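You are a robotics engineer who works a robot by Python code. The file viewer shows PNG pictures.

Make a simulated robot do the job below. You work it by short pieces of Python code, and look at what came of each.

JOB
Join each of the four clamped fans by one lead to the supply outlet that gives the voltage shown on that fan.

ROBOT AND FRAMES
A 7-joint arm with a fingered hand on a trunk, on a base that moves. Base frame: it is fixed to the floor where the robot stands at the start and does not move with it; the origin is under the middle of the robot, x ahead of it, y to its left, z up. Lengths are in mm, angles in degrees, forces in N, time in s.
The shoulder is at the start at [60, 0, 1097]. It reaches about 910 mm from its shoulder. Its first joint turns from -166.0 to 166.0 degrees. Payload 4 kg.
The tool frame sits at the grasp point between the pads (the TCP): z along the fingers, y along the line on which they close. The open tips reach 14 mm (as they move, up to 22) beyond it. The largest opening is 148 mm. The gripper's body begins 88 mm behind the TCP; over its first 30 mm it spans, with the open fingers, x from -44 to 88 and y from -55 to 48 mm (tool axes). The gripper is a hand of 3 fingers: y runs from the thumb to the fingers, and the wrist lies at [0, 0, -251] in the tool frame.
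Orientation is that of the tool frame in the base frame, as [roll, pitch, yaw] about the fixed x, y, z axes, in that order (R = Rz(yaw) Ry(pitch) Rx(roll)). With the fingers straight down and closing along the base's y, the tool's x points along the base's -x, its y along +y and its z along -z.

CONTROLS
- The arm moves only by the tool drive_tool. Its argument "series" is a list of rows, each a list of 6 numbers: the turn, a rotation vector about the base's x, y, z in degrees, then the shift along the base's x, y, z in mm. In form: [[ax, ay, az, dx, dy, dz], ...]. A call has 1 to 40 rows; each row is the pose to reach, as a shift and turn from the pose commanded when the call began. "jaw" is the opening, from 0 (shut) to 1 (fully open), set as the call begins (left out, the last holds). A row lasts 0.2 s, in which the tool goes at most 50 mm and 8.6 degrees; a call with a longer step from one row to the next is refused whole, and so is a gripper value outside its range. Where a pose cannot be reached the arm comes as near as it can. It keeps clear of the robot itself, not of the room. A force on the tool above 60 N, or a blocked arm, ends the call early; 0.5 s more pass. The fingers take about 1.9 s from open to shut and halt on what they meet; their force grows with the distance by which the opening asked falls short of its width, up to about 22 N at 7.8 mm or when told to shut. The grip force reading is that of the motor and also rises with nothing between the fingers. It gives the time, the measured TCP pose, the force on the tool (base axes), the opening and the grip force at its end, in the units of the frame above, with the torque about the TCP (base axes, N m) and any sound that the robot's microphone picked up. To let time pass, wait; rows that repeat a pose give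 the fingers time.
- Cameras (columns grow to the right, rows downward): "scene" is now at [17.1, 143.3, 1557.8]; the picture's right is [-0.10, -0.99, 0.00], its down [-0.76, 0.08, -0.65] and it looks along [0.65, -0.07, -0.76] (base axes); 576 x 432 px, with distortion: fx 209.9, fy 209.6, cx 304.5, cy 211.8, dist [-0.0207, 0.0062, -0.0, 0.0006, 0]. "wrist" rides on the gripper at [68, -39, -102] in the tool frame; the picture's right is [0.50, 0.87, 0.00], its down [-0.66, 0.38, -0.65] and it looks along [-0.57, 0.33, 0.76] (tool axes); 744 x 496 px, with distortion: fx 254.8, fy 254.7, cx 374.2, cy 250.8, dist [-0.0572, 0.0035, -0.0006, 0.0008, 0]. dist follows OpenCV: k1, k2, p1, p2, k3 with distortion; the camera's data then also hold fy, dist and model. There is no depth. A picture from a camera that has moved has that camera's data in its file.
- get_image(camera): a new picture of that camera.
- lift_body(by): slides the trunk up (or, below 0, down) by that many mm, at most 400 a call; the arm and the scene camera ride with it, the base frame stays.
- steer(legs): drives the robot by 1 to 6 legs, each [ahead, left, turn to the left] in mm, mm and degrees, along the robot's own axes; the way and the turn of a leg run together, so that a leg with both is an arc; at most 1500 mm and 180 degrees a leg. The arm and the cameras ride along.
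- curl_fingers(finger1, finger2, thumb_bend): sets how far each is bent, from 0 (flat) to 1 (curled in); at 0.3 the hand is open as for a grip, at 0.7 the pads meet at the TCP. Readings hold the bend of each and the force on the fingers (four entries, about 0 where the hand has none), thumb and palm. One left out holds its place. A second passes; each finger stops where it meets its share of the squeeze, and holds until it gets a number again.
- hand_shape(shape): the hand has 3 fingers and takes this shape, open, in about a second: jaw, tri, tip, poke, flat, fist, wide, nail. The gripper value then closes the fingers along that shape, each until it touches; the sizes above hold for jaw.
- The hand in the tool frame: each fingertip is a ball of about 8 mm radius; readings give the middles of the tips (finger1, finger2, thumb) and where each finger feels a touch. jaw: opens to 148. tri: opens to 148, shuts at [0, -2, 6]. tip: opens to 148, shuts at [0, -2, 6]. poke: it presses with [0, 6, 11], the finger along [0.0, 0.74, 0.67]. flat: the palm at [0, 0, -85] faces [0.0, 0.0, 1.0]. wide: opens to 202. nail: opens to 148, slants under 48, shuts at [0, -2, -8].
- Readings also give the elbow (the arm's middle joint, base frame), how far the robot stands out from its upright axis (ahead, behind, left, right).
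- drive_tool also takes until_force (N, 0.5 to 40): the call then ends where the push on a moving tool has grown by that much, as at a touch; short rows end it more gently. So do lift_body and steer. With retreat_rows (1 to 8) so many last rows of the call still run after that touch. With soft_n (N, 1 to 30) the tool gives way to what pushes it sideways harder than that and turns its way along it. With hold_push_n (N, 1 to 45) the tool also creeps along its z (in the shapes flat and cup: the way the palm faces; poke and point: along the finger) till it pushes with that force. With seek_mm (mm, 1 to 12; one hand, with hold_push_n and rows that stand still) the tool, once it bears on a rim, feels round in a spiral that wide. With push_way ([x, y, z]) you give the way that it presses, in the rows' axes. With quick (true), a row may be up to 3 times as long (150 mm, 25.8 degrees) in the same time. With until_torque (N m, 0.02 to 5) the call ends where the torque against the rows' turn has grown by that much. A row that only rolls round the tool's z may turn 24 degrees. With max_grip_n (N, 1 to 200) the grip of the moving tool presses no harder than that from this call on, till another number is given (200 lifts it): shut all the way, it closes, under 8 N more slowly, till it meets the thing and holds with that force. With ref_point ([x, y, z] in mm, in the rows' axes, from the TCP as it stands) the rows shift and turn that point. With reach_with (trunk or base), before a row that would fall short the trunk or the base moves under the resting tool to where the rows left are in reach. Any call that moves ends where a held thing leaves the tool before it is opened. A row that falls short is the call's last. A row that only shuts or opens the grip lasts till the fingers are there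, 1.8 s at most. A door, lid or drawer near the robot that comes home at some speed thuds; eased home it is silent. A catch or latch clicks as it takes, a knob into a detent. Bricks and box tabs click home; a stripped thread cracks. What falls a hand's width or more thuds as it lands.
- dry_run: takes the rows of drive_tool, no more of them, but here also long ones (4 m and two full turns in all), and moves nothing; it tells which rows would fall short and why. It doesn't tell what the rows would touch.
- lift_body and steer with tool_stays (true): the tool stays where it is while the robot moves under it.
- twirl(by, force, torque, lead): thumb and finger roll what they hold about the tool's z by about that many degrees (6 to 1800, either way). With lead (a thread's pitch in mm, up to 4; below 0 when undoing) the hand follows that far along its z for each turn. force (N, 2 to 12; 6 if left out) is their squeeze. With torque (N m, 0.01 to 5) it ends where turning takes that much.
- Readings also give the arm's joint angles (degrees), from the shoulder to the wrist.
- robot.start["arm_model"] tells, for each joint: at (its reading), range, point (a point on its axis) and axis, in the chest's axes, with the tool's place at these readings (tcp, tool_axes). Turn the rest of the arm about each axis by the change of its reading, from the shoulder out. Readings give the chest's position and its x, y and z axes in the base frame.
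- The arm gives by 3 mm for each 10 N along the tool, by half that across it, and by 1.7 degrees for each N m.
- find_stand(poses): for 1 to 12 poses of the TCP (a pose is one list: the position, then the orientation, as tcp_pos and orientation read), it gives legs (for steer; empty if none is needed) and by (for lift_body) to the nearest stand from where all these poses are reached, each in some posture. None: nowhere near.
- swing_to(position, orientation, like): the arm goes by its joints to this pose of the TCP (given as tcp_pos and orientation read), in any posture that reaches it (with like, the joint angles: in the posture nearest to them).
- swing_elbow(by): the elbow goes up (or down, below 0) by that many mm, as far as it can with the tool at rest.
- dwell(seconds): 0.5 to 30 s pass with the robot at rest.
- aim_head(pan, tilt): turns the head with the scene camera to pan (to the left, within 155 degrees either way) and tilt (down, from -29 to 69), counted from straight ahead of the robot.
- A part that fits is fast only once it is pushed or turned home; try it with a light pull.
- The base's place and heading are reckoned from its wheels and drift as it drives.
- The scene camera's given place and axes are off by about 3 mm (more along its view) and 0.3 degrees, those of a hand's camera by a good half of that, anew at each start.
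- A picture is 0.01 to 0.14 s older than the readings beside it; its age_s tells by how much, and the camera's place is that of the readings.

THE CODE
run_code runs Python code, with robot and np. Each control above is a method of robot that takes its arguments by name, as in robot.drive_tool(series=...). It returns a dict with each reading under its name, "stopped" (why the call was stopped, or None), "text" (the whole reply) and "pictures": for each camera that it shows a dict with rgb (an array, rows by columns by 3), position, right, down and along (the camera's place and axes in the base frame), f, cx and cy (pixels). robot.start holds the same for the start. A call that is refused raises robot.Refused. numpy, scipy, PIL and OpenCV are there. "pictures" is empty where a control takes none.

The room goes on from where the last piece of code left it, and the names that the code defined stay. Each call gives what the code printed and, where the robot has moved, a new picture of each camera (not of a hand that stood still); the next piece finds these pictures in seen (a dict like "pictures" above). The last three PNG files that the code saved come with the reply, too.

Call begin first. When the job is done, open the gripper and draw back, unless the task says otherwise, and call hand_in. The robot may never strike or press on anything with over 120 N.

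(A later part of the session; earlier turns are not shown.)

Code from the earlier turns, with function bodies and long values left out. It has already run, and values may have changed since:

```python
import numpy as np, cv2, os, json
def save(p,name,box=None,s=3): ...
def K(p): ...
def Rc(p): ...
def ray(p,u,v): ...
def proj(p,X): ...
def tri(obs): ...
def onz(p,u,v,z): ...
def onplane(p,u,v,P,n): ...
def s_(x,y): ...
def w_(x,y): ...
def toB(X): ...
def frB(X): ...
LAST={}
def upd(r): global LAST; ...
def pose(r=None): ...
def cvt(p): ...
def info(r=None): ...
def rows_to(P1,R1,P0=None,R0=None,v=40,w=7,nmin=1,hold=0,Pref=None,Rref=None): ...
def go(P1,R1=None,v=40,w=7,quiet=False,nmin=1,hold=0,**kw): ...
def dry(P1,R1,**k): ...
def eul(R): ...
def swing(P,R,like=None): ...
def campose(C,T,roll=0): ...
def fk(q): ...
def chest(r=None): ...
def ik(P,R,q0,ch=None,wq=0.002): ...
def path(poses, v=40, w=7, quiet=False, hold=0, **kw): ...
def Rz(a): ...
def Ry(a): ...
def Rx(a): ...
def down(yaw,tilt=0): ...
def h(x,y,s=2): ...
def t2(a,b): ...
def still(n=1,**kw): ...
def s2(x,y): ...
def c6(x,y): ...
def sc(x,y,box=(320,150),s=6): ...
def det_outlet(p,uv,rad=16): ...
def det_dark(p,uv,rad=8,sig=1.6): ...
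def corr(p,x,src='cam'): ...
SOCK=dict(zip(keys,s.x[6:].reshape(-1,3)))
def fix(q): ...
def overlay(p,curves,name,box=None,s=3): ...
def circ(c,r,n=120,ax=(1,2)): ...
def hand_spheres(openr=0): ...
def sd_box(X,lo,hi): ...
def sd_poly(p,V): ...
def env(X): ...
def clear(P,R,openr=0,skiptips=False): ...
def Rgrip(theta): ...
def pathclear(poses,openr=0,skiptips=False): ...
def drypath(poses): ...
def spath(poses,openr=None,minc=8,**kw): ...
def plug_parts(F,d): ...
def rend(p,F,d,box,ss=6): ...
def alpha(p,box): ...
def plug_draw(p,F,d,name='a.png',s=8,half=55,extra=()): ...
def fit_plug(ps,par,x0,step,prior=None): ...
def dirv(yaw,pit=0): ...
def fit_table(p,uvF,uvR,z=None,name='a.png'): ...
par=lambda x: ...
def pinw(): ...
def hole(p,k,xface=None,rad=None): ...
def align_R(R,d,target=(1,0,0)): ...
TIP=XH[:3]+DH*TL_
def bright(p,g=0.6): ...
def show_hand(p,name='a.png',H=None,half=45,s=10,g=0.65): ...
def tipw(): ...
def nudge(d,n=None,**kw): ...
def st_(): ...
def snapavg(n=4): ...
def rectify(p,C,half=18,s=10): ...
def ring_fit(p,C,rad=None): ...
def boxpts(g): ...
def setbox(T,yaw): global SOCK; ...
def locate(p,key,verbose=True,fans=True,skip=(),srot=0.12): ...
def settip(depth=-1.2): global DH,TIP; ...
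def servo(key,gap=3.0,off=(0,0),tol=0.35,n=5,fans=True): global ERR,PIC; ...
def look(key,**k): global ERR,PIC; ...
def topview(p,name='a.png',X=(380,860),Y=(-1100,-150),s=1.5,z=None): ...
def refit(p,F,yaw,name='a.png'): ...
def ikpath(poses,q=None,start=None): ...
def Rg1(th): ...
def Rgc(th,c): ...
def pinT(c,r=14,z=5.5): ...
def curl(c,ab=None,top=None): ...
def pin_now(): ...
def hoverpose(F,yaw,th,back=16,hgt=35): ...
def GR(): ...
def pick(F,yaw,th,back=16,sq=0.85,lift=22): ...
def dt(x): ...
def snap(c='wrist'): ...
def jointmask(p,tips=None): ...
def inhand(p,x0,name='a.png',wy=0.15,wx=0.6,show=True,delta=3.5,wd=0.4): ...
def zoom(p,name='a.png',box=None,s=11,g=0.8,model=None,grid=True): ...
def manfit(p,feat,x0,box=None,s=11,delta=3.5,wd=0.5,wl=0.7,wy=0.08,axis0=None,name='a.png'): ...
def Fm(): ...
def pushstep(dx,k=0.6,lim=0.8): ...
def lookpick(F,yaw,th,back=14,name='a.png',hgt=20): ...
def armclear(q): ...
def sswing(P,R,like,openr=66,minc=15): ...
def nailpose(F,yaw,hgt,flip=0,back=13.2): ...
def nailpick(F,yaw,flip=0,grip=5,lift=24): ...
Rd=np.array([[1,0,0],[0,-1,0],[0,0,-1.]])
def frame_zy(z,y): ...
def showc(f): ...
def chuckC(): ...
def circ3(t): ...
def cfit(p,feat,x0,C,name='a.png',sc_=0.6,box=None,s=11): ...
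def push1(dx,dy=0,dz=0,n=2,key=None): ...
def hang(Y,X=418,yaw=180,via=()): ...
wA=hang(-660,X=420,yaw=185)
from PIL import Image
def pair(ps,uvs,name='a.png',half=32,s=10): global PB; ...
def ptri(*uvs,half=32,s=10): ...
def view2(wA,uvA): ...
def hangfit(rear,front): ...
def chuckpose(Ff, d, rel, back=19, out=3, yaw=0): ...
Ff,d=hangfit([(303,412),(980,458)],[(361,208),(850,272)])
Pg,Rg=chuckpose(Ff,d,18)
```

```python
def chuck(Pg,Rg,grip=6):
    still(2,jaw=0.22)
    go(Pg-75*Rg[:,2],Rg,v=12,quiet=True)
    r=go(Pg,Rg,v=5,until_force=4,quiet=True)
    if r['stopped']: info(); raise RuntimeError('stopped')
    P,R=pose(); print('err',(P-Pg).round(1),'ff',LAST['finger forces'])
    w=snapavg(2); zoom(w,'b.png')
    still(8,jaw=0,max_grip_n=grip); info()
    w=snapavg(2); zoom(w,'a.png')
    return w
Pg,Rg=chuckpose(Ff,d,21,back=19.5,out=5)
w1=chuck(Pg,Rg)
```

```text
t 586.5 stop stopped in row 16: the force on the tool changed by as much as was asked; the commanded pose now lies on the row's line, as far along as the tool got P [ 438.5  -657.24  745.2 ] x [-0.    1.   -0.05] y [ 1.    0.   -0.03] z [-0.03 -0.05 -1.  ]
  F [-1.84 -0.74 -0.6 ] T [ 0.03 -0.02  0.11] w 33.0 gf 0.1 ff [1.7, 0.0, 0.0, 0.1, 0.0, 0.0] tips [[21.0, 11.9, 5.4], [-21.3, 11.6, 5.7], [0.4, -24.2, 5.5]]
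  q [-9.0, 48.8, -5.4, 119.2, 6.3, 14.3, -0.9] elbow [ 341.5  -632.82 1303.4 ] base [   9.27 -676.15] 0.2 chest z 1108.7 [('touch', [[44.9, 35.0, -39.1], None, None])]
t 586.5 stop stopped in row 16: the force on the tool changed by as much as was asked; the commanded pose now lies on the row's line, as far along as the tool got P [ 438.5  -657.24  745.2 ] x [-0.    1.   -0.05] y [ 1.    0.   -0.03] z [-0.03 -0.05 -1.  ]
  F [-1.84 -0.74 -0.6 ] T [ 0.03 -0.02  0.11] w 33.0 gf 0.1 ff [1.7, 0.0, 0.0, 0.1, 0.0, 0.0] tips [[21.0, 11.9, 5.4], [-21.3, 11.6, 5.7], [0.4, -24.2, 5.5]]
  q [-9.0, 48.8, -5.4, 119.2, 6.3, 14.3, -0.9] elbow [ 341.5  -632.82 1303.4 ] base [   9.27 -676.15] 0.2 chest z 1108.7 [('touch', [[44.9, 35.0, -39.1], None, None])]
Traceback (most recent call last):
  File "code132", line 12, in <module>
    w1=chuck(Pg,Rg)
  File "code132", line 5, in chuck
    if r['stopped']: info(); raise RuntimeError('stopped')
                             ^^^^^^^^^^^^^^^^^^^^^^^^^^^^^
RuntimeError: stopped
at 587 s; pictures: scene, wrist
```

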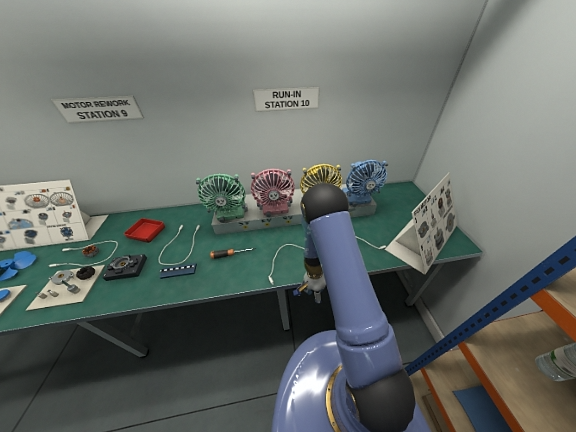

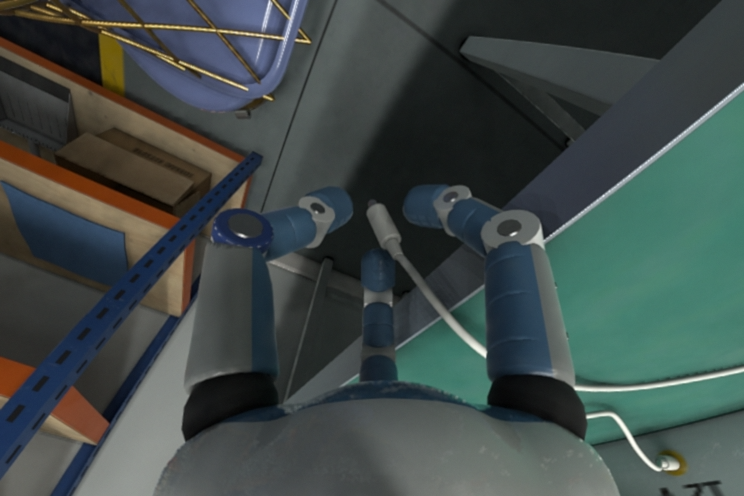

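```python
P,R=pose(); print(Pg,P)
nudge([-2.0,-2.0,-1.5],n=3); info()
w=snapavg(2); zoom(w,'b.png')
still(8,jaw=0,max_grip_n=6); info()
w1=snapavg(2); zoom(w1,'a.png')
```

```text
[ 439.62 -659.74  743.16] [ 438.5  -657.24  745.2 ]
t 587.3 stop None P [ 436.93 -658.63  743.7 ] x [-0.    1.   -0.05] y [ 1.    0.   -0.03] z [-0.03 -0.05 -1.  ]
  F [-2.15  0.05  1.5 ] T [ 0.01 -0.1   0.14] w 33.5 gf 0.1 ff [2.4, 0.0, 0.0, 0.0, 0.0, 0.0] tips [[21.0, 11.9, 5.4], [-21.3, 11.6, 5.7], [0.4, -24.2, 5.5]]
  q [-8.6, 49.0, -5.2, 119.4, 6.2, 13.8, -1.1] elbow [ 343.74 -638.02 1302.1 ] base [   9.27 -676.15] 0.2 chest z 1108.7 [('touch', [[45.9, 36.1, -40.0], None, None])]
t 590.7 stop None P [ 437.26 -658.88  743.3 ] x [-0.    1.   -0.05] y [ 1.    0.   -0.03] z [-0.03 -0.05 -1.  ]
  F [-0.17 -0.14  0.3 ] T [-0.04  0.01 -0.01] w 7.4 gf 5.9 ff [4.6, 4.8, 0.1, 0.1, 3.3, 0.0] tips [[10.5, 5.0, 5.7], [-13.0, 6.0, 4.7], [-0.3, -6.4, 4.6]]
  q [-8.7, 49.1, -5.3, 119.1, 6.3, 14.2, -1.0] elbow [ 341.73 -637.38 1300.4 ] base [   9.27 -676.15] 0.2 chest z 1108.7 [('touch', [[4.9, 5.1, 5.4], [-7.4, 6.0, 5.4], [-0.7, -2.1, 7.4]])]
at 591 s; pictures: scene, wrist, b.png, a.png
```

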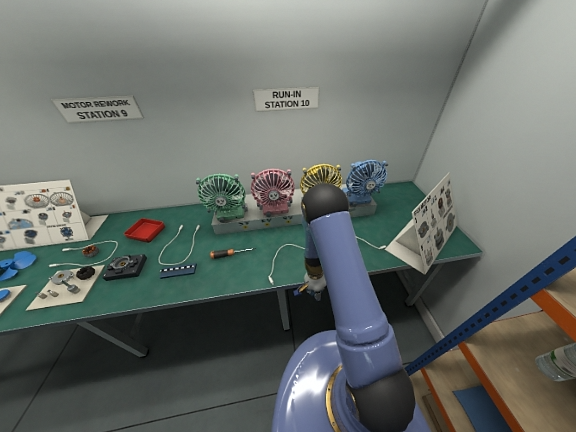

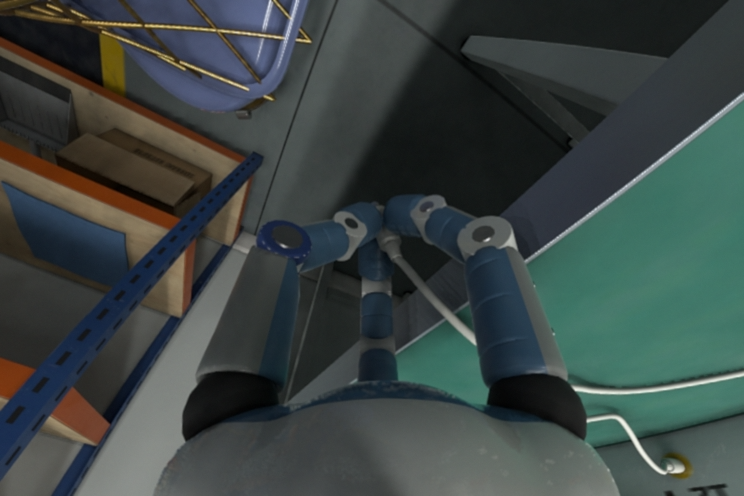

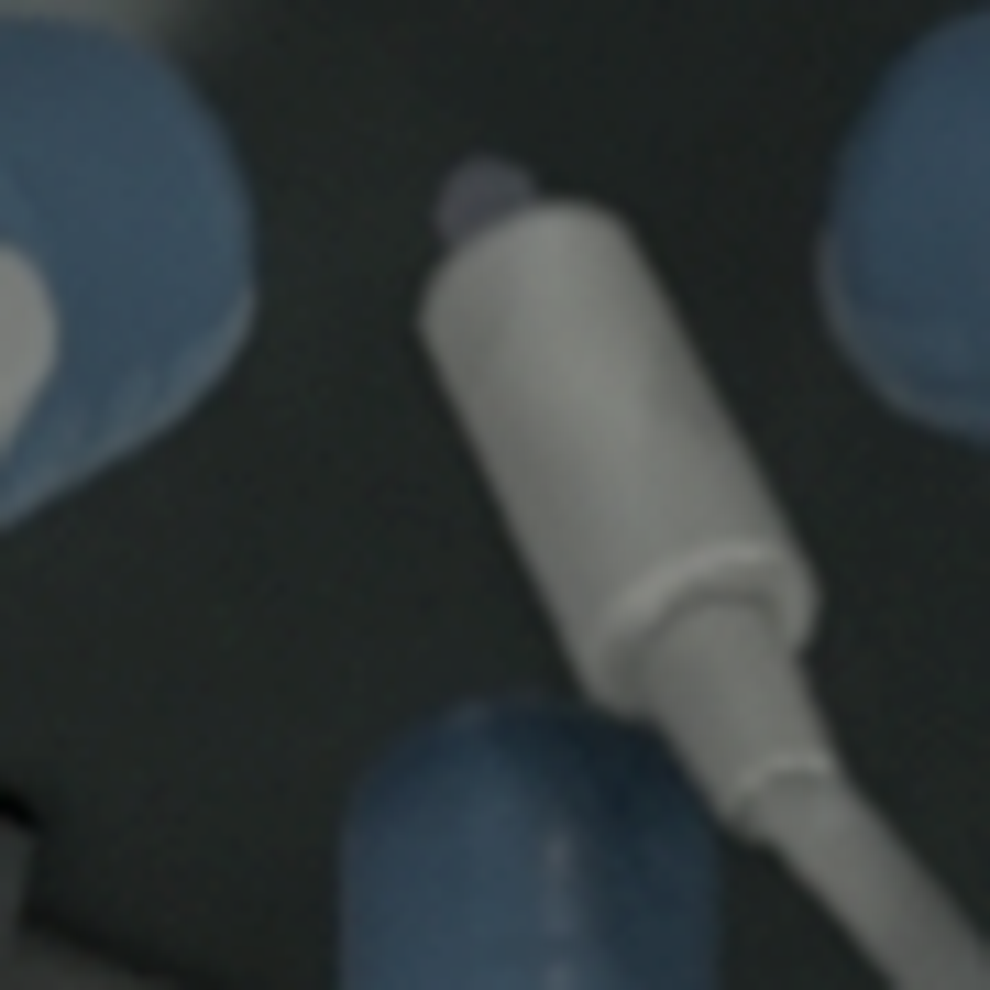

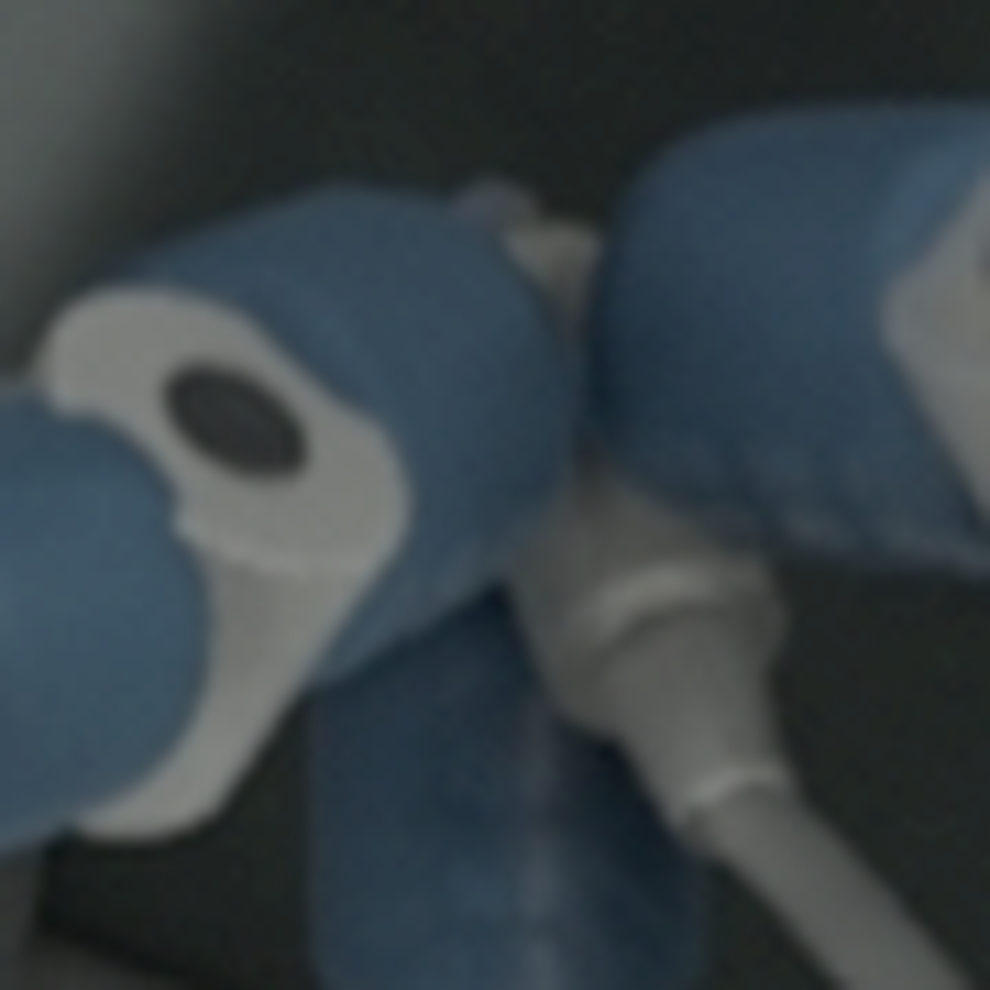

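```python
still(4,jaw=0.15)
Pg,Rg=chuckpose(Ff,d,25.5,back=19.5,out=1.5); print(Pg,Rg[:,2])
P,R=pose()
r=go(P+np.array([1,0,0]),Rg,v=3,w=2,quiet=True)
if r['stopped']: print(r['stopped']); r=go(P+np.array([1,0,0]),Rg,v=3,w=2,quiet=True)
r=go(Pg,Rg,v=2,w=2,until_force=4)
w=snapavg(2); zoom(w,'b.png')
still(8,jaw=0,max_grip_n=6); info()
w1=snapavg(2); zoom(w1,'a.png')
```

```text
[ 442.68 -659.74  743.16] [ 0.05 -0.05 -1.  ]
t 594.4 stop None P [ 441.68 -660.22  742.4 ] x [ 0.    1.   -0.05] y [ 1.   -0.    0.04] z [ 0.04 -0.05 -1.  ]
  F [-1.08 -0.74  1.3 ] T [ 0.07 -0.05  0.07] w 23.8 gf 0.1 ff [1.3, 0.1, 0.0, 0.0, 0.0, 0.1] tips [[16.8, 8.7, 5.7], [-16.7, 9.6, 5.2], [0.2, -18.2, 4.8]]
  q [-8.8, 48.4, -5.1, 122.2, 6.5, 7.4, -0.9] elbow [ 341.37 -634.4  1301.9 ] base [   9.27 -676.15] 0.2 chest z 1108.7 [('touch', [[42.9, 33.7, -37.6], None, None])]
t 596.9 stop None P [ 442.13 -660.2   742.2 ] x [ 0.    1.   -0.05] y [ 1.   -0.    0.04] z [ 0.04 -0.05 -1.  ]
  F [0.2  0.46 0.2 ] T [-0.04  0.02  0.03] w 11.8 gf 6.3 ff [4.8, 4.8, 0.0, 0.0, 3.4, 0.1] tips [[9.9, 4.7, 5.7], [-9.7, 5.2, 5.9], [-0.3, -12.6, 4.8]]
  q [-8.8, 48.4, -5.1, 122.1, 6.5, 7.4, -0.8] elbow [ 341.37 -634.4  1301.9 ] base [   9.27 -676.15] 0.2 chest z 1108.7 [('touch', [[4.3, 2.7, 4.5], [-5.3, 3.0, 5.5], [0.5, -7.1, 6.7]])]
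at 597 s; pictures: scene, wrist, b.png, a.png
```

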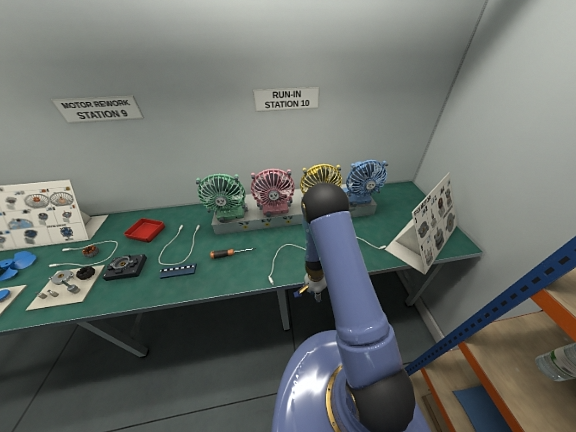

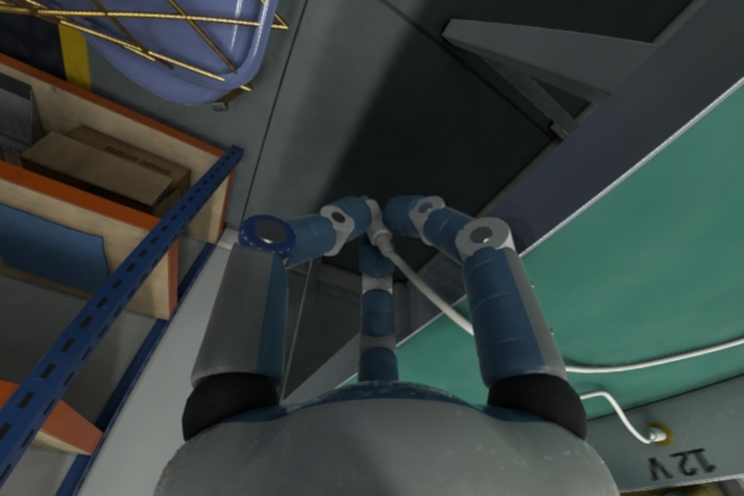

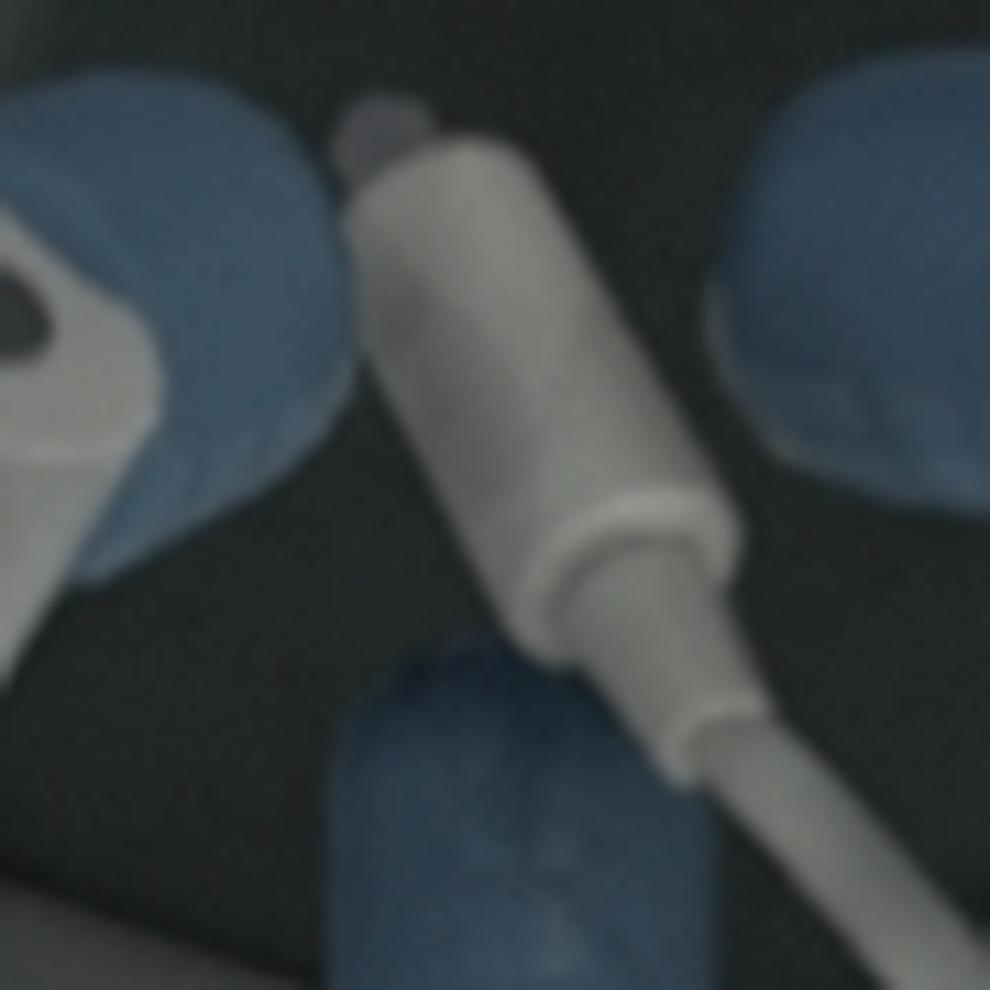

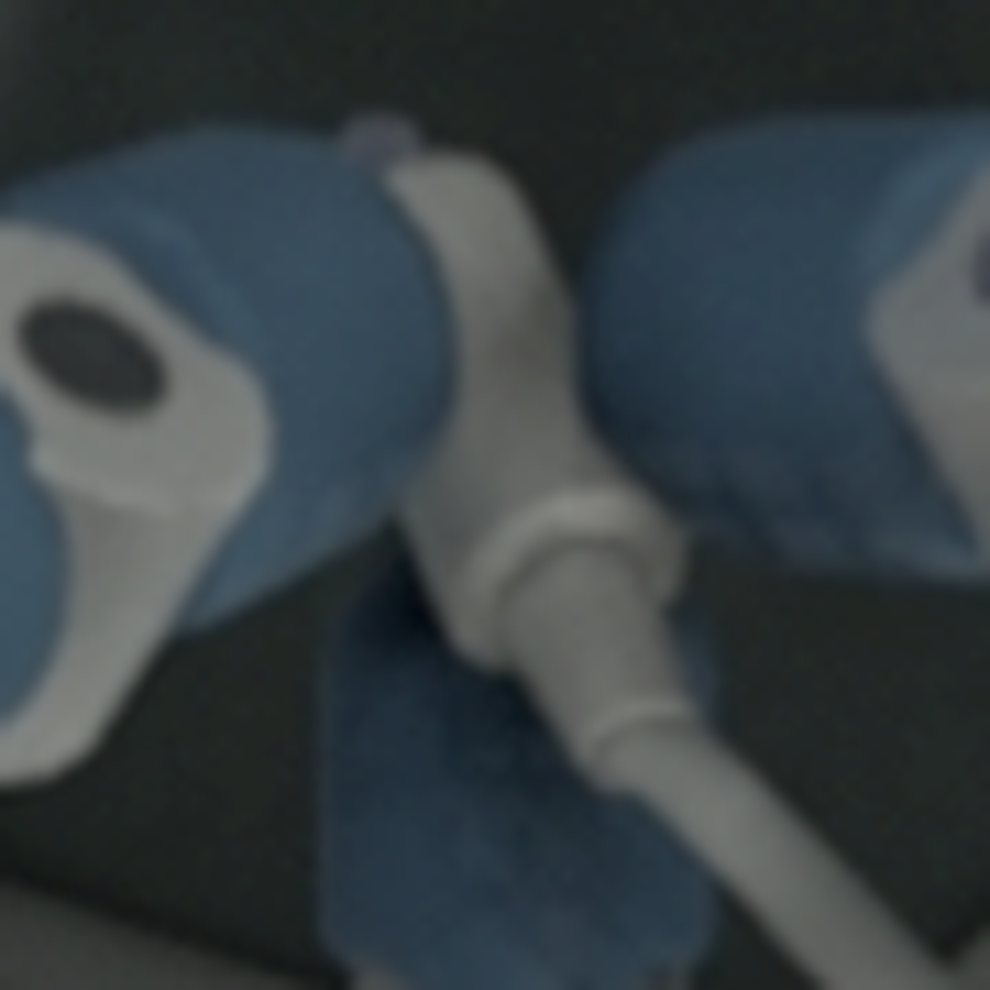

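```python
P,R=pose()
r=go(P+np.array([-3,0,110]),R,v=10)
showc(armclear); showc(sswing); showc(ik)
Ri=Rgrip(72)
Pt=np.array([785,-923,818.])
for q0 in ([27,50,0,95,0,-50,140],[35,55,20,95,0,-50,130],[15,55,-20,95,0,-50,150],[50,80,45,95,0,-50,120]):
    q,e,pp=ik(Pt,Ri,np.array(q0,float)); print(q.round(),e,np.round(pp[3]),np.round(pp[5]))
    try: print(armclear(q))
    except Exception as ex: print(ex)
```

```text
t 599.8 stop None P [ 438.65 -661.21  851.8 ] x [ 0.01  1.   -0.05] y [ 1.   -0.    0.04] z [ 0.04 -0.05 -1.  ]
  F [-0.64  0.27 -0.1 ] T [ 0.01 -0.   -0.01] w 11.8 gf 5.7 ff [4.7, 4.9, 0.1, 0.1, 3.6, 0.1] tips [[9.9, 4.7, 5.7], [-9.7, 5.2, 5.9], [-0.3, -12.6, 4.8]]
  q [-12.1, 29.9, -9.2, 126.5, 4.5, 21.7, 0.3] elbow [ 261.22 -635.22 1378.8 ] base [   9.27 -676.15] 0.2 chest z 1108.7 [('touch', [[5.0, 3.6, 2.9], [-5.0, 3.4, 4.8], [-0.2, -7.3, 6.6]])]
armclear ('q', 'c', 'Rch', 'p', 'r', 'pp', 't', 'X', 'k', 'v') ('chest', 'fk', 'T', 'np', 'array', 'linspace', 'env', 'items', 'min', 'round', 'float') [None, 0, 0.85, 7, 3, 5, (0.5, 0.75), 1, 60, '_arm']
sswing ('P', 'R', 'like', 'openr', 'minc', 'q1', 'e', '_', 'q0', 'm', 't', 'a', 'Pi', 'Ri', 'k', 'v') ('ik', 'np', 'array', 'LAST', 'linspace', 'armclear', 'update', 'clear', 'items', 'min', 'get', 'print', 'round', 'values', 'RuntimeError', 'swing') [None, 'joint angles', 0, 1, 30, 99, 'swing', 2]
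ik ('P', 'R', 'q0', 'ch', 'wq', 'c', 'Rch', 'f', 's') ('chest', 'T', 'np', 'array', 'clip', 'float', 'A_rg', 'least_squares', 'x', 'linalg', 'norm', 'fun', 'fk') [None, 0, 0.001, 1, ('bounds',), 6, 2]
f ('q', 'p', 'r', '_') ('fk', 'np', 'r_', 'Rot', 'from_matrix', 'T', 'as_rotvec') [None, 200]
[ 49.  85.  37.  70. -49. -28. 172.] 0.0005819899170315096 [ 304. -914. 1112.] [ 547. -923.  895.]
({}, array([ 784.99, -923.  ,  818.05]), array([[-0.  , -0.31,  0.95],
       [-1.  , -0.  , -0.  ],
       [-0.  , -0.95, -0.31]]))
[ 49.  85.  37.  70. -49. -28. 172.] 0.0004720952945678318 [ 304. -914. 1112.] [ 547. -923.  895.]
({}, array([ 784.99, -923.  ,  818.05]), array([[-0.  , -0.31,  0.95],
       [-1.  , -0.  , -0.  ],
       [-0.  , -0.95, -0.31]]))
[ 49.  85.  37.  70. -49. -28. 172.] 0.0006811572896264371 [ 304. -914. 1112.] [ 547. -923.  895.]
({}, array([ 784.99, -923.  ,  818.05]), array([[-0.  , -0.31,  0.95],
       [-1.  , -0.  , -0.  ],
       [-0.  , -0.95, -0.31]]))
[ 62. 102.  69.  70. -29. -12. 119.] 0.00030475938580834067 [ 249. -945. 1026.] [ 547. -923.  895.]
({}, array([ 784.99, -923.  ,  818.05]), array([[-0.  , -0.31,  0.95],
       [-1.  , -0.  , -0.  ],
       [-0.  , -0.95, -0.31]]))
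at 600 s; pictures: scene, wrist
```

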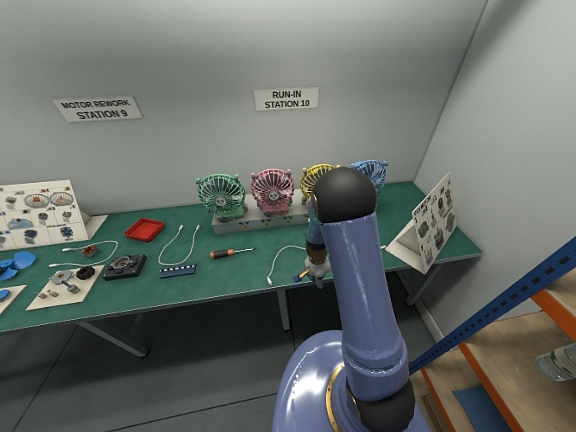

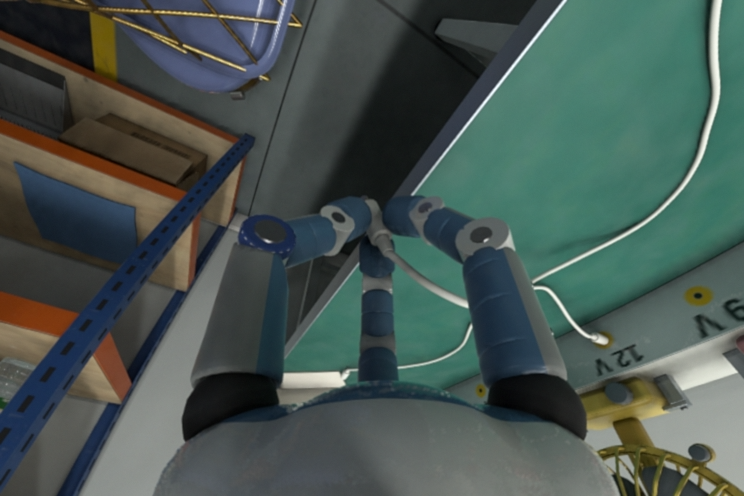

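```python
for q0 in ([27,55,0,80,140,50,20],[35,60,15,80,135,40,0],[15,55,-20,80,150,50,20]):
    for Pt in (np.array([690,-900,900.]),np.array([785,-923,818.])):
        q,e,pp=ik(Pt,Ri,np.array(q0,float)); print(q.round(),round(e,2),np.round(pp[3]),np.round(pp[5]),armclear(q)[0])
q0=np.array(LAST['joint angles']); q1,e,pp=ik(np.array([690,-880,900.]),Ri,np.array([27,55,0,80,140,50,20.]))
for t in np.linspace(0,1,9):
    a,P_,R_=armclear(q0+(q1-q0)*t); print(P_.round(),R_[:,2].round(2),R_[:,1].round(2),a,clear(P_,R_))
```

```text
[ 29.  56.  -2. 103. 144.  56.  14.] 0.0 [ 328. -817. 1267.] [ 452. -900.  978.] {}
[ 27.  77.  -1.  70. 141.  45.  21.] 0.0 [ 365. -826. 1148.] [ 547. -923.  896.] {}
[ 43.  57.  15. 103. 142.  48.   2.] 0.0 [ 295. -870. 1261.] [ 452. -900.  978.] {}
[ 37.  79.  16.  70. 136.  38.   9.] 0.0 [ 340. -869. 1141.] [ 547. -923.  896.] {}
[ 18.  57. -16. 103. 146.  61.  23.] 0.0 [ 351. -775. 1261.] [ 452. -900.  978.] {}
[ 19.  78. -14.  70. 146.  49.  30.] 0.0 [ 381. -792. 1143.] [ 547. -923.  896.] {}
[ 438. -659.  852.] [ 0.04 -0.05 -1.  ] [ 1.   -0.    0.04] {} {}
[ 436. -650.  840.] [-0.02  0.09 -1.  ] [ 0.93 -0.37 -0.05] {} {'bench': 51.8}
[ 449. -635.  833.] [-0.01  0.25 -0.97] [ 0.73 -0.66 -0.18] {} {'bench': 41.3}
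[ 480. -624.  833.] [ 0.08  0.41 -0.91] [ 0.45 -0.83 -0.33] {} {'bench': 33.9}
[ 526. -627.  840.] [ 0.25  0.52 -0.82] [ 0.14 -0.86 -0.5 ] {} {'bench': 39.6}
[ 581. -652.  853.] [ 0.46  0.54 -0.7 ] [-0.13 -0.74 -0.66] {} {'bench': 51.9}
[ 634. -703.  869.] [ 0.68  0.46 -0.57] [-0.31 -0.53 -0.79] {} {}
[ 674. -781.  886.] [ 0.86  0.27 -0.44] [-0.37 -0.26 -0.89] {} {}
[ 690. -880.  900.] [ 0.95 -0.   -0.31] [-0.31 -0.   -0.95] {} {}
at 600 s; pictures: none, as the robot has not moved
```

```python
def jway(P1,R1,like,n=8,bump=50):
    q0=np.array(LAST['joint angles'],float); q1,e,pp=ik(np.array(P1,float),R1,np.array(like,float))
    assert e<1,e
    W=[]
    for t in np.linspace(0,1,n+1)[1:]:
        a,P_,R_=armclear(q0+(q1-q0)*t); W.append((P_+np.array([0,0,bump*np.sin(np.pi*t)]),R_))
    return W
def jgo(P1,R1,like,n=8,bump=50,v=20,w=7,**kw):
    W=jway(P1,R1,like,n,bump)
    for i in range(0,n,n//2):
        r=spath(W[i:i+n//2],v=v,w=w,quiet=True,**kw)
        print('q',LAST['joint angles'],r['stopped'] or '')
        if r['stopped']: break
    return r
jgo([690,-880,900],Ri,[27,55,0,80,140,50,20])
r=spath([(np.array([740,-923,840.]),Ri)],v=12)
w=snapavg(3); zoom(w,'a.png'); save(w,'w.png',s=2)
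```

```text
clear {}
q [14.9, 34.7, 4.2, 117.0, 61.4, 36.0, 20.4] 
clear {}
q [36.4, 55.5, 10.2, 106.6, 147.1, 52.3, 2.9] 
clear {'bench': 40.8, 'box': 57.0, 'foot': 57.0}
t 609.6 stop None P [ 738.21 -923.14  838.2 ] x [-0. -1. -0.] y [-0.31  0.   -0.95] z [ 0.95 -0.   -0.31]
  F [ 0.12 -0.49  0.1 ] T [ 0.01  0.03 -0.03] w 11.6 gf 5.6 ff [5.1, 5.2, 0.1, 0.1, 3.8, 0.0] tips [[10.5, 6.6, 5.1], [-10.2, 5.5, 5.3], [-0.3, -12.0, 4.9]]
  q [36.6, 69.6, 9.5, 85.7, 140.2, 46.4, 9.1] elbow [ 334.7  -863.88 1192.7 ] base [   9.27 -676.15] 0.2 chest z 1108.7 [('touch', [[5.1, 3.0, 5.2], [-4.8, 3.4, 5.4], [-0.5, -7.4, 6.1]])]
at 610 s; pictures: scene, wrist, a.png, w.png
```

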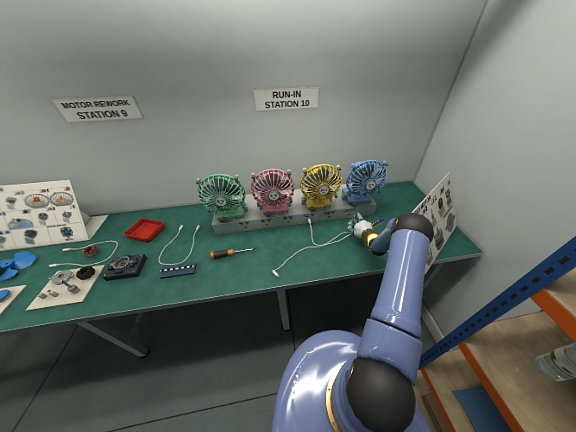

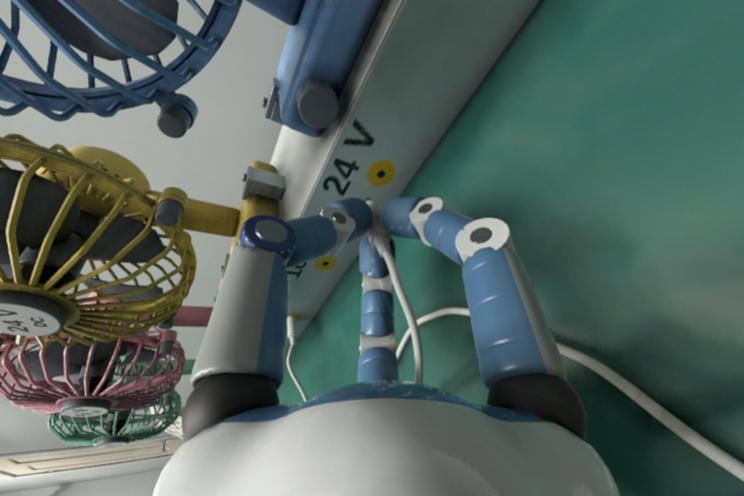

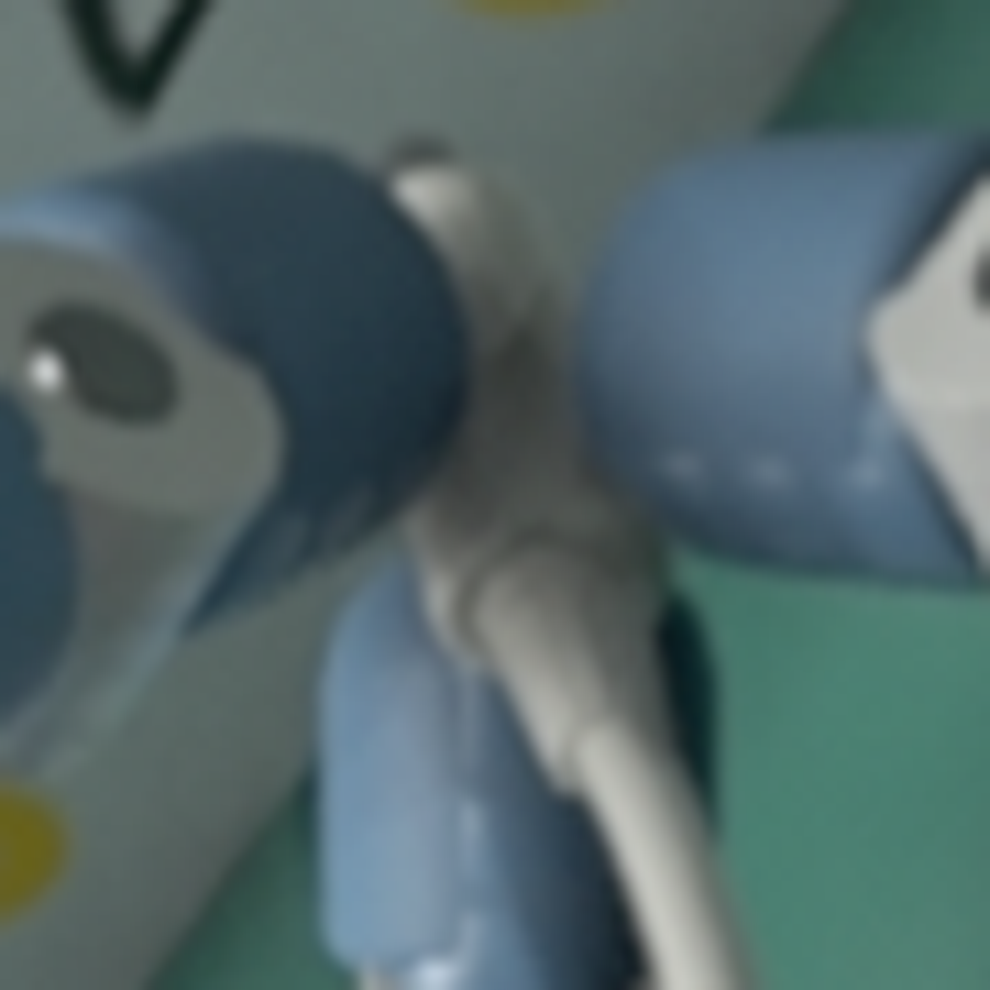

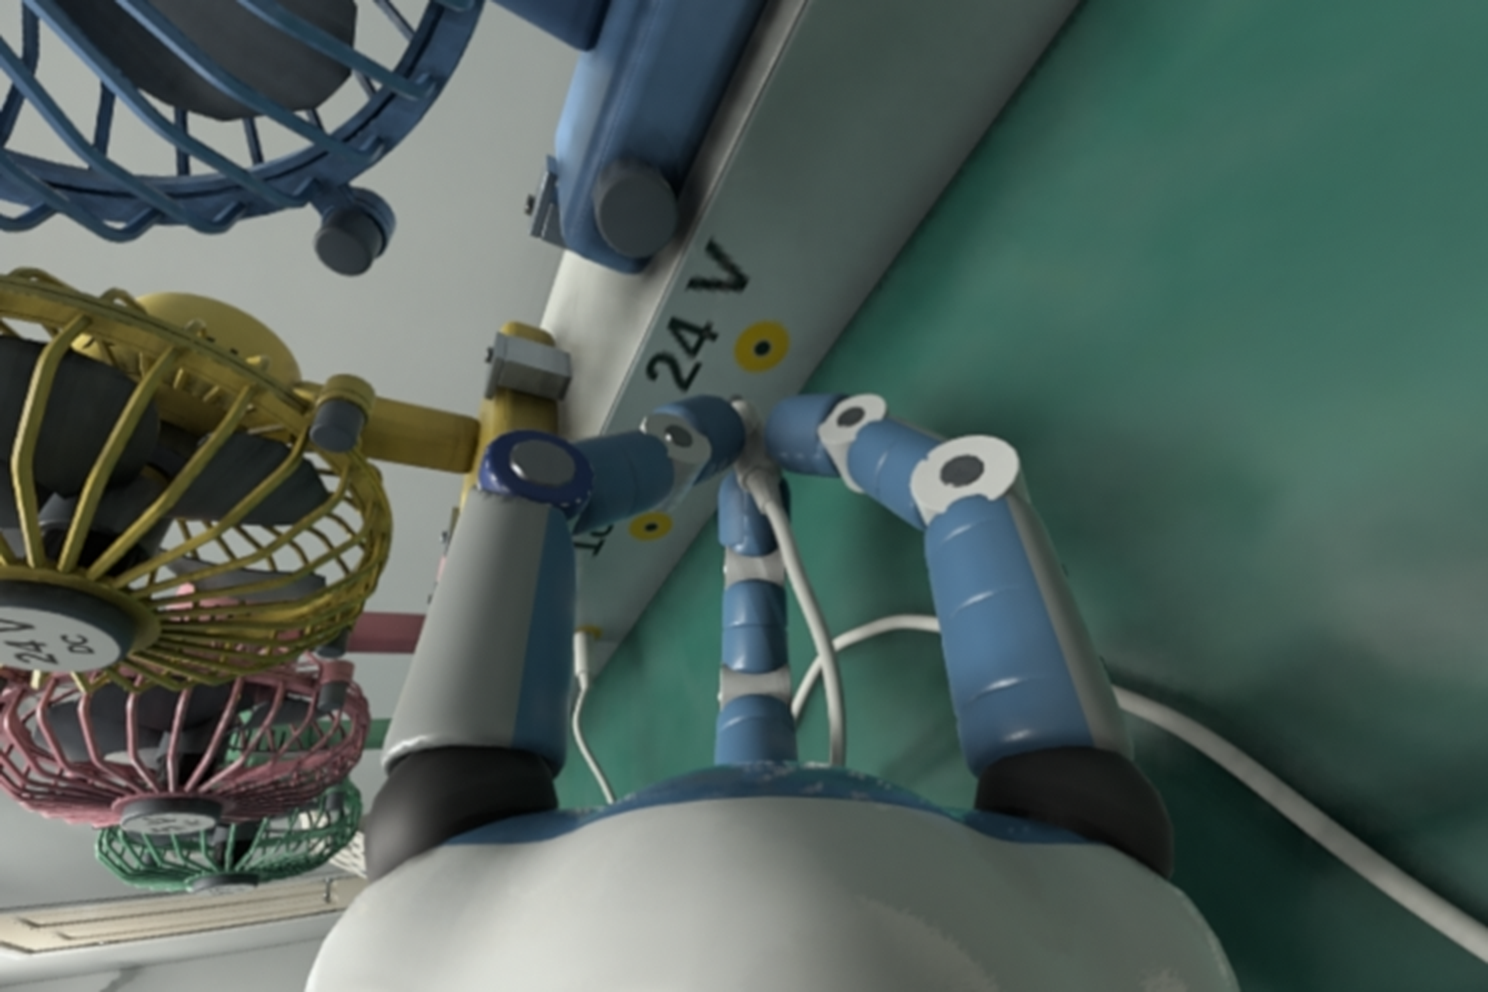

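```python
def Cnow():
    c,_=circ3(LAST['fingertips']); return np.r_[c,np.mean(np.array(LAST['fingertips'])[:,2])]
print(Cnow())
x=cfit(w,{'front':[(398,185),(430,167),(470,165)],'rear':[(432,605),(450,645),(478,660),(668,560)],'relc':[(620,758)],'nose':[(388,160),(415,137),(450,150)]},[0,-5,22,16,-2],Cnow(),name='a.png')
XH=x; settip(0)
still(3,jaw=0,max_grip_n=14)
def align(key,gap,Ri,hop=(-12,0,4)):
    Pi=SOCK[key]-np.array([gap+3,0,0])-Ri@TIP
    spath([(Pi+np.array(hop),Ri),(Pi,Ri)],v=8,w=3,minc=4,quiet=True)
    servo(key,gap=gap,n=3)
    w=snapavg(3); zoom(w,'b.png'); info(); print(Cnow()); return w
w=align('24',6,Rgrip(76))
```

```text
[ 0.47 -0.01  5.1 ]
fit [-0.76 -4.09 22.99 13.07 -1.18] sd [0.36 0.23 0.67 0.52 0.52] rms 1.38 axis res [-0.85  0.07] world d [ 1.    0.02 -0.09]
clear {'bench': 8.8, 'box': 24.0, 'foot': 42.1}
  tip-hole [-8.98 -1.12  1.91]
  tip-hole [-5.64 -0.54  0.06]
  tip-hole [-5.58 -0.4   0.01]
t 613.2 stop None P [ 777.36 -922.34  810.8 ] x [-0. -1.  0.] y [-0.24 -0.   -0.97] z [ 0.97 -0.   -0.24]
  F [-0.33 -0.51 -0.8 ] T [ 0.   -0.02  0.  ] w 11.6 gf 13.8 ff [11.3, 12.5, 0.1, 0.0, 10.0, 0.0] tips [[8.6, 4.7, 5.1], [-10.6, 4.7, 4.7], [0.0, -11.7, 4.2]]
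  q [34.5, 79.9, 10.5, 71.2, 139.7, 46.6, 10.2] elbow [ 351.53 -861.38 1129.5 ] base [   9.27 -676.15] 0.2 chest z 1108.7 [('touch', [[4.5, 3.5, 3.4], [-4.9, 3.0, 5.4], [-0.4, -7.2, 5.9]])]
[-1.   -0.72  4.67]
at 613 s; pictures: scene, wrist, a.png, b.png
```

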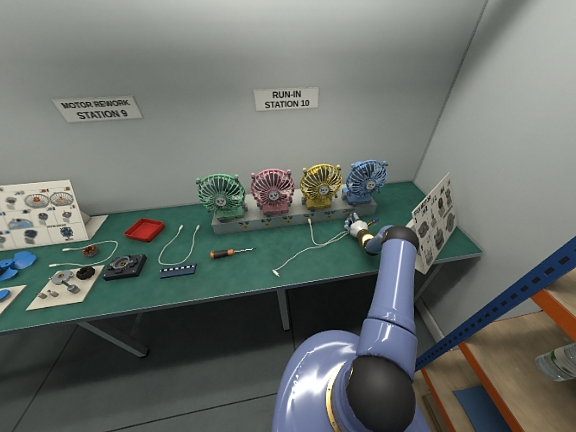

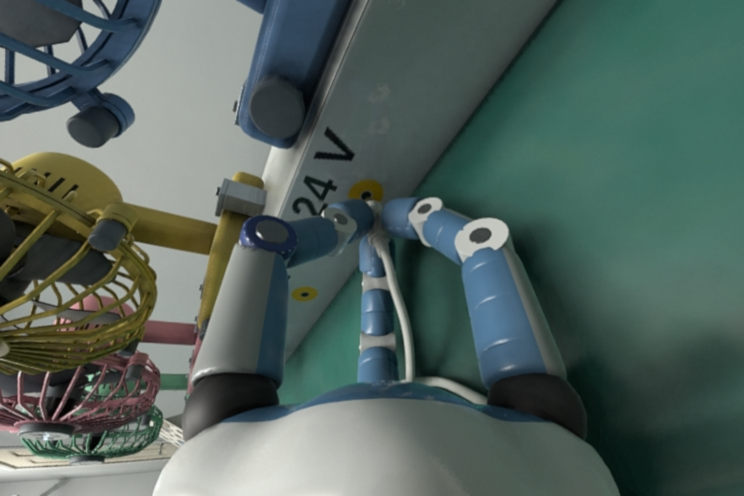

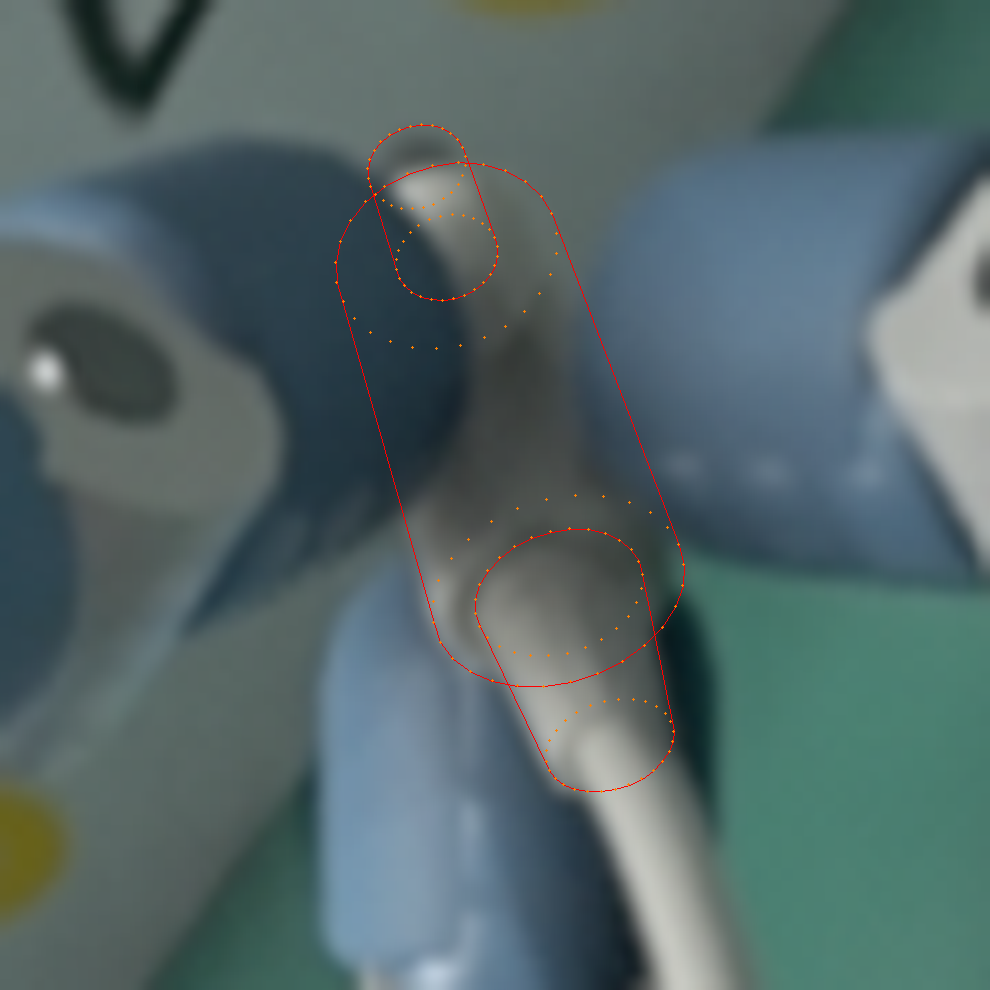

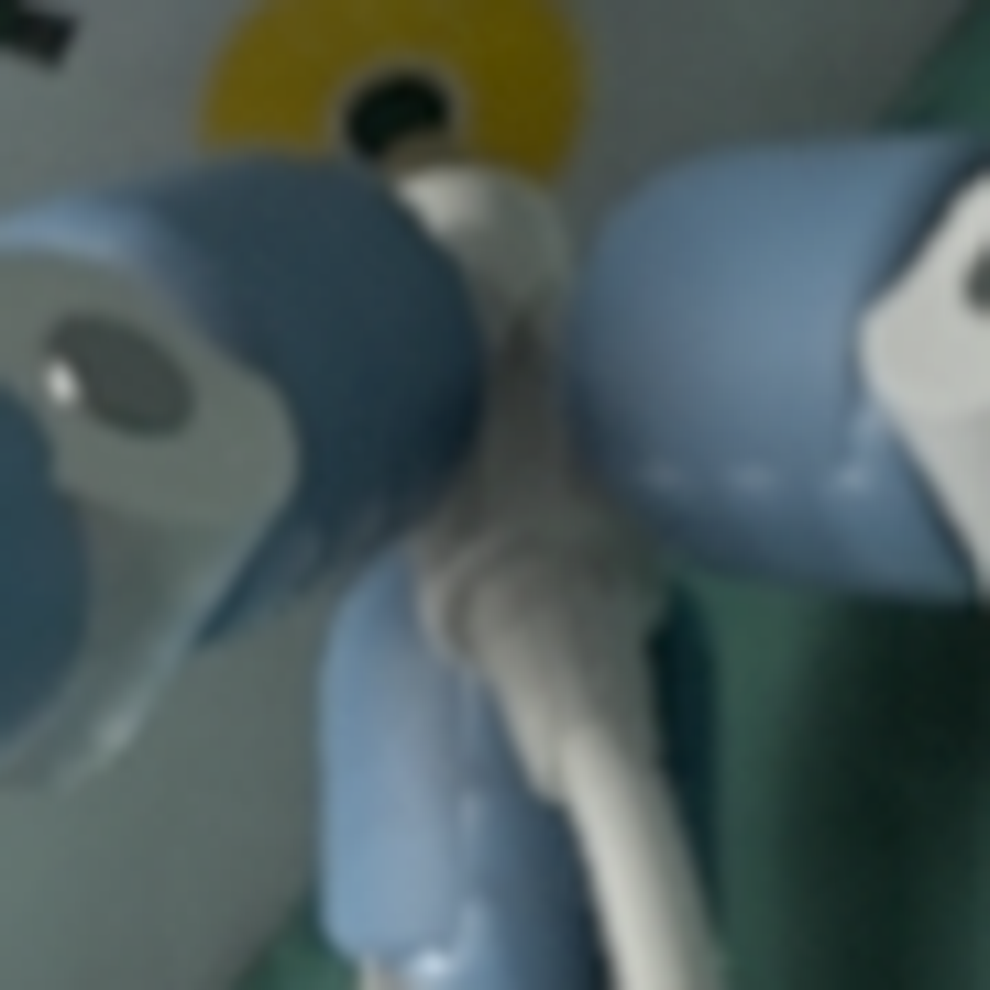

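```python
x=cfit(w,{'front':[(400,185),(440,167),(490,165),(535,182),(563,215)],'rear':[(422,595),(440,640),(465,660),(668,580)],'relc':[(600,760)],'nose':[(385,165),(400,142),(425,132),(455,142)]},XH,np.array([-0.5,-0.5,4.9]),name='a.png')
XH=x; settip(0); print(TIP)
def touch(key):
    servo(key,gap=2.0,n=4)
    zoom(PIC,'b.png')
    r=nudge([5,0,0],n=10,until_force=2.5); st_(); look(key); zoom(PIC,'c.png')
touch('24')
```

```text
fit [-0.48 -3.88 23.22 12.14  0.22] sd [0.32 0.21 0.65 0.44 0.51] rms 1.0 axis res [-0.05  0.56] world d [ 1.   -0.01 -0.03]
[-0.45 -5.67 31.53]
  tip-hole [-5.44 -0.92 -0.38]
  tip-hole [-2.25  0.09 -0.53]
  tip-hole [-2.12  0.87  0.15]
  tip-hole [-2.11 -0.09  0.8 ]
t 617.0 tip [ 815.54 -920.9   809.47] F [-1.08  0.02 -1.  ] T [-0.01  0.    0.  ] ff [11.7, 13.2, 0.0, 0.1, 10.4, 0.0] pin [-0.3   5.25  5.15] 17.799999999999997 stopped in row 8: the force on []
  tip-hole [ 0.83 -0.54  0.38]
at 617 s; pictures: scene, wrist, a.png, b.png, c.png
```

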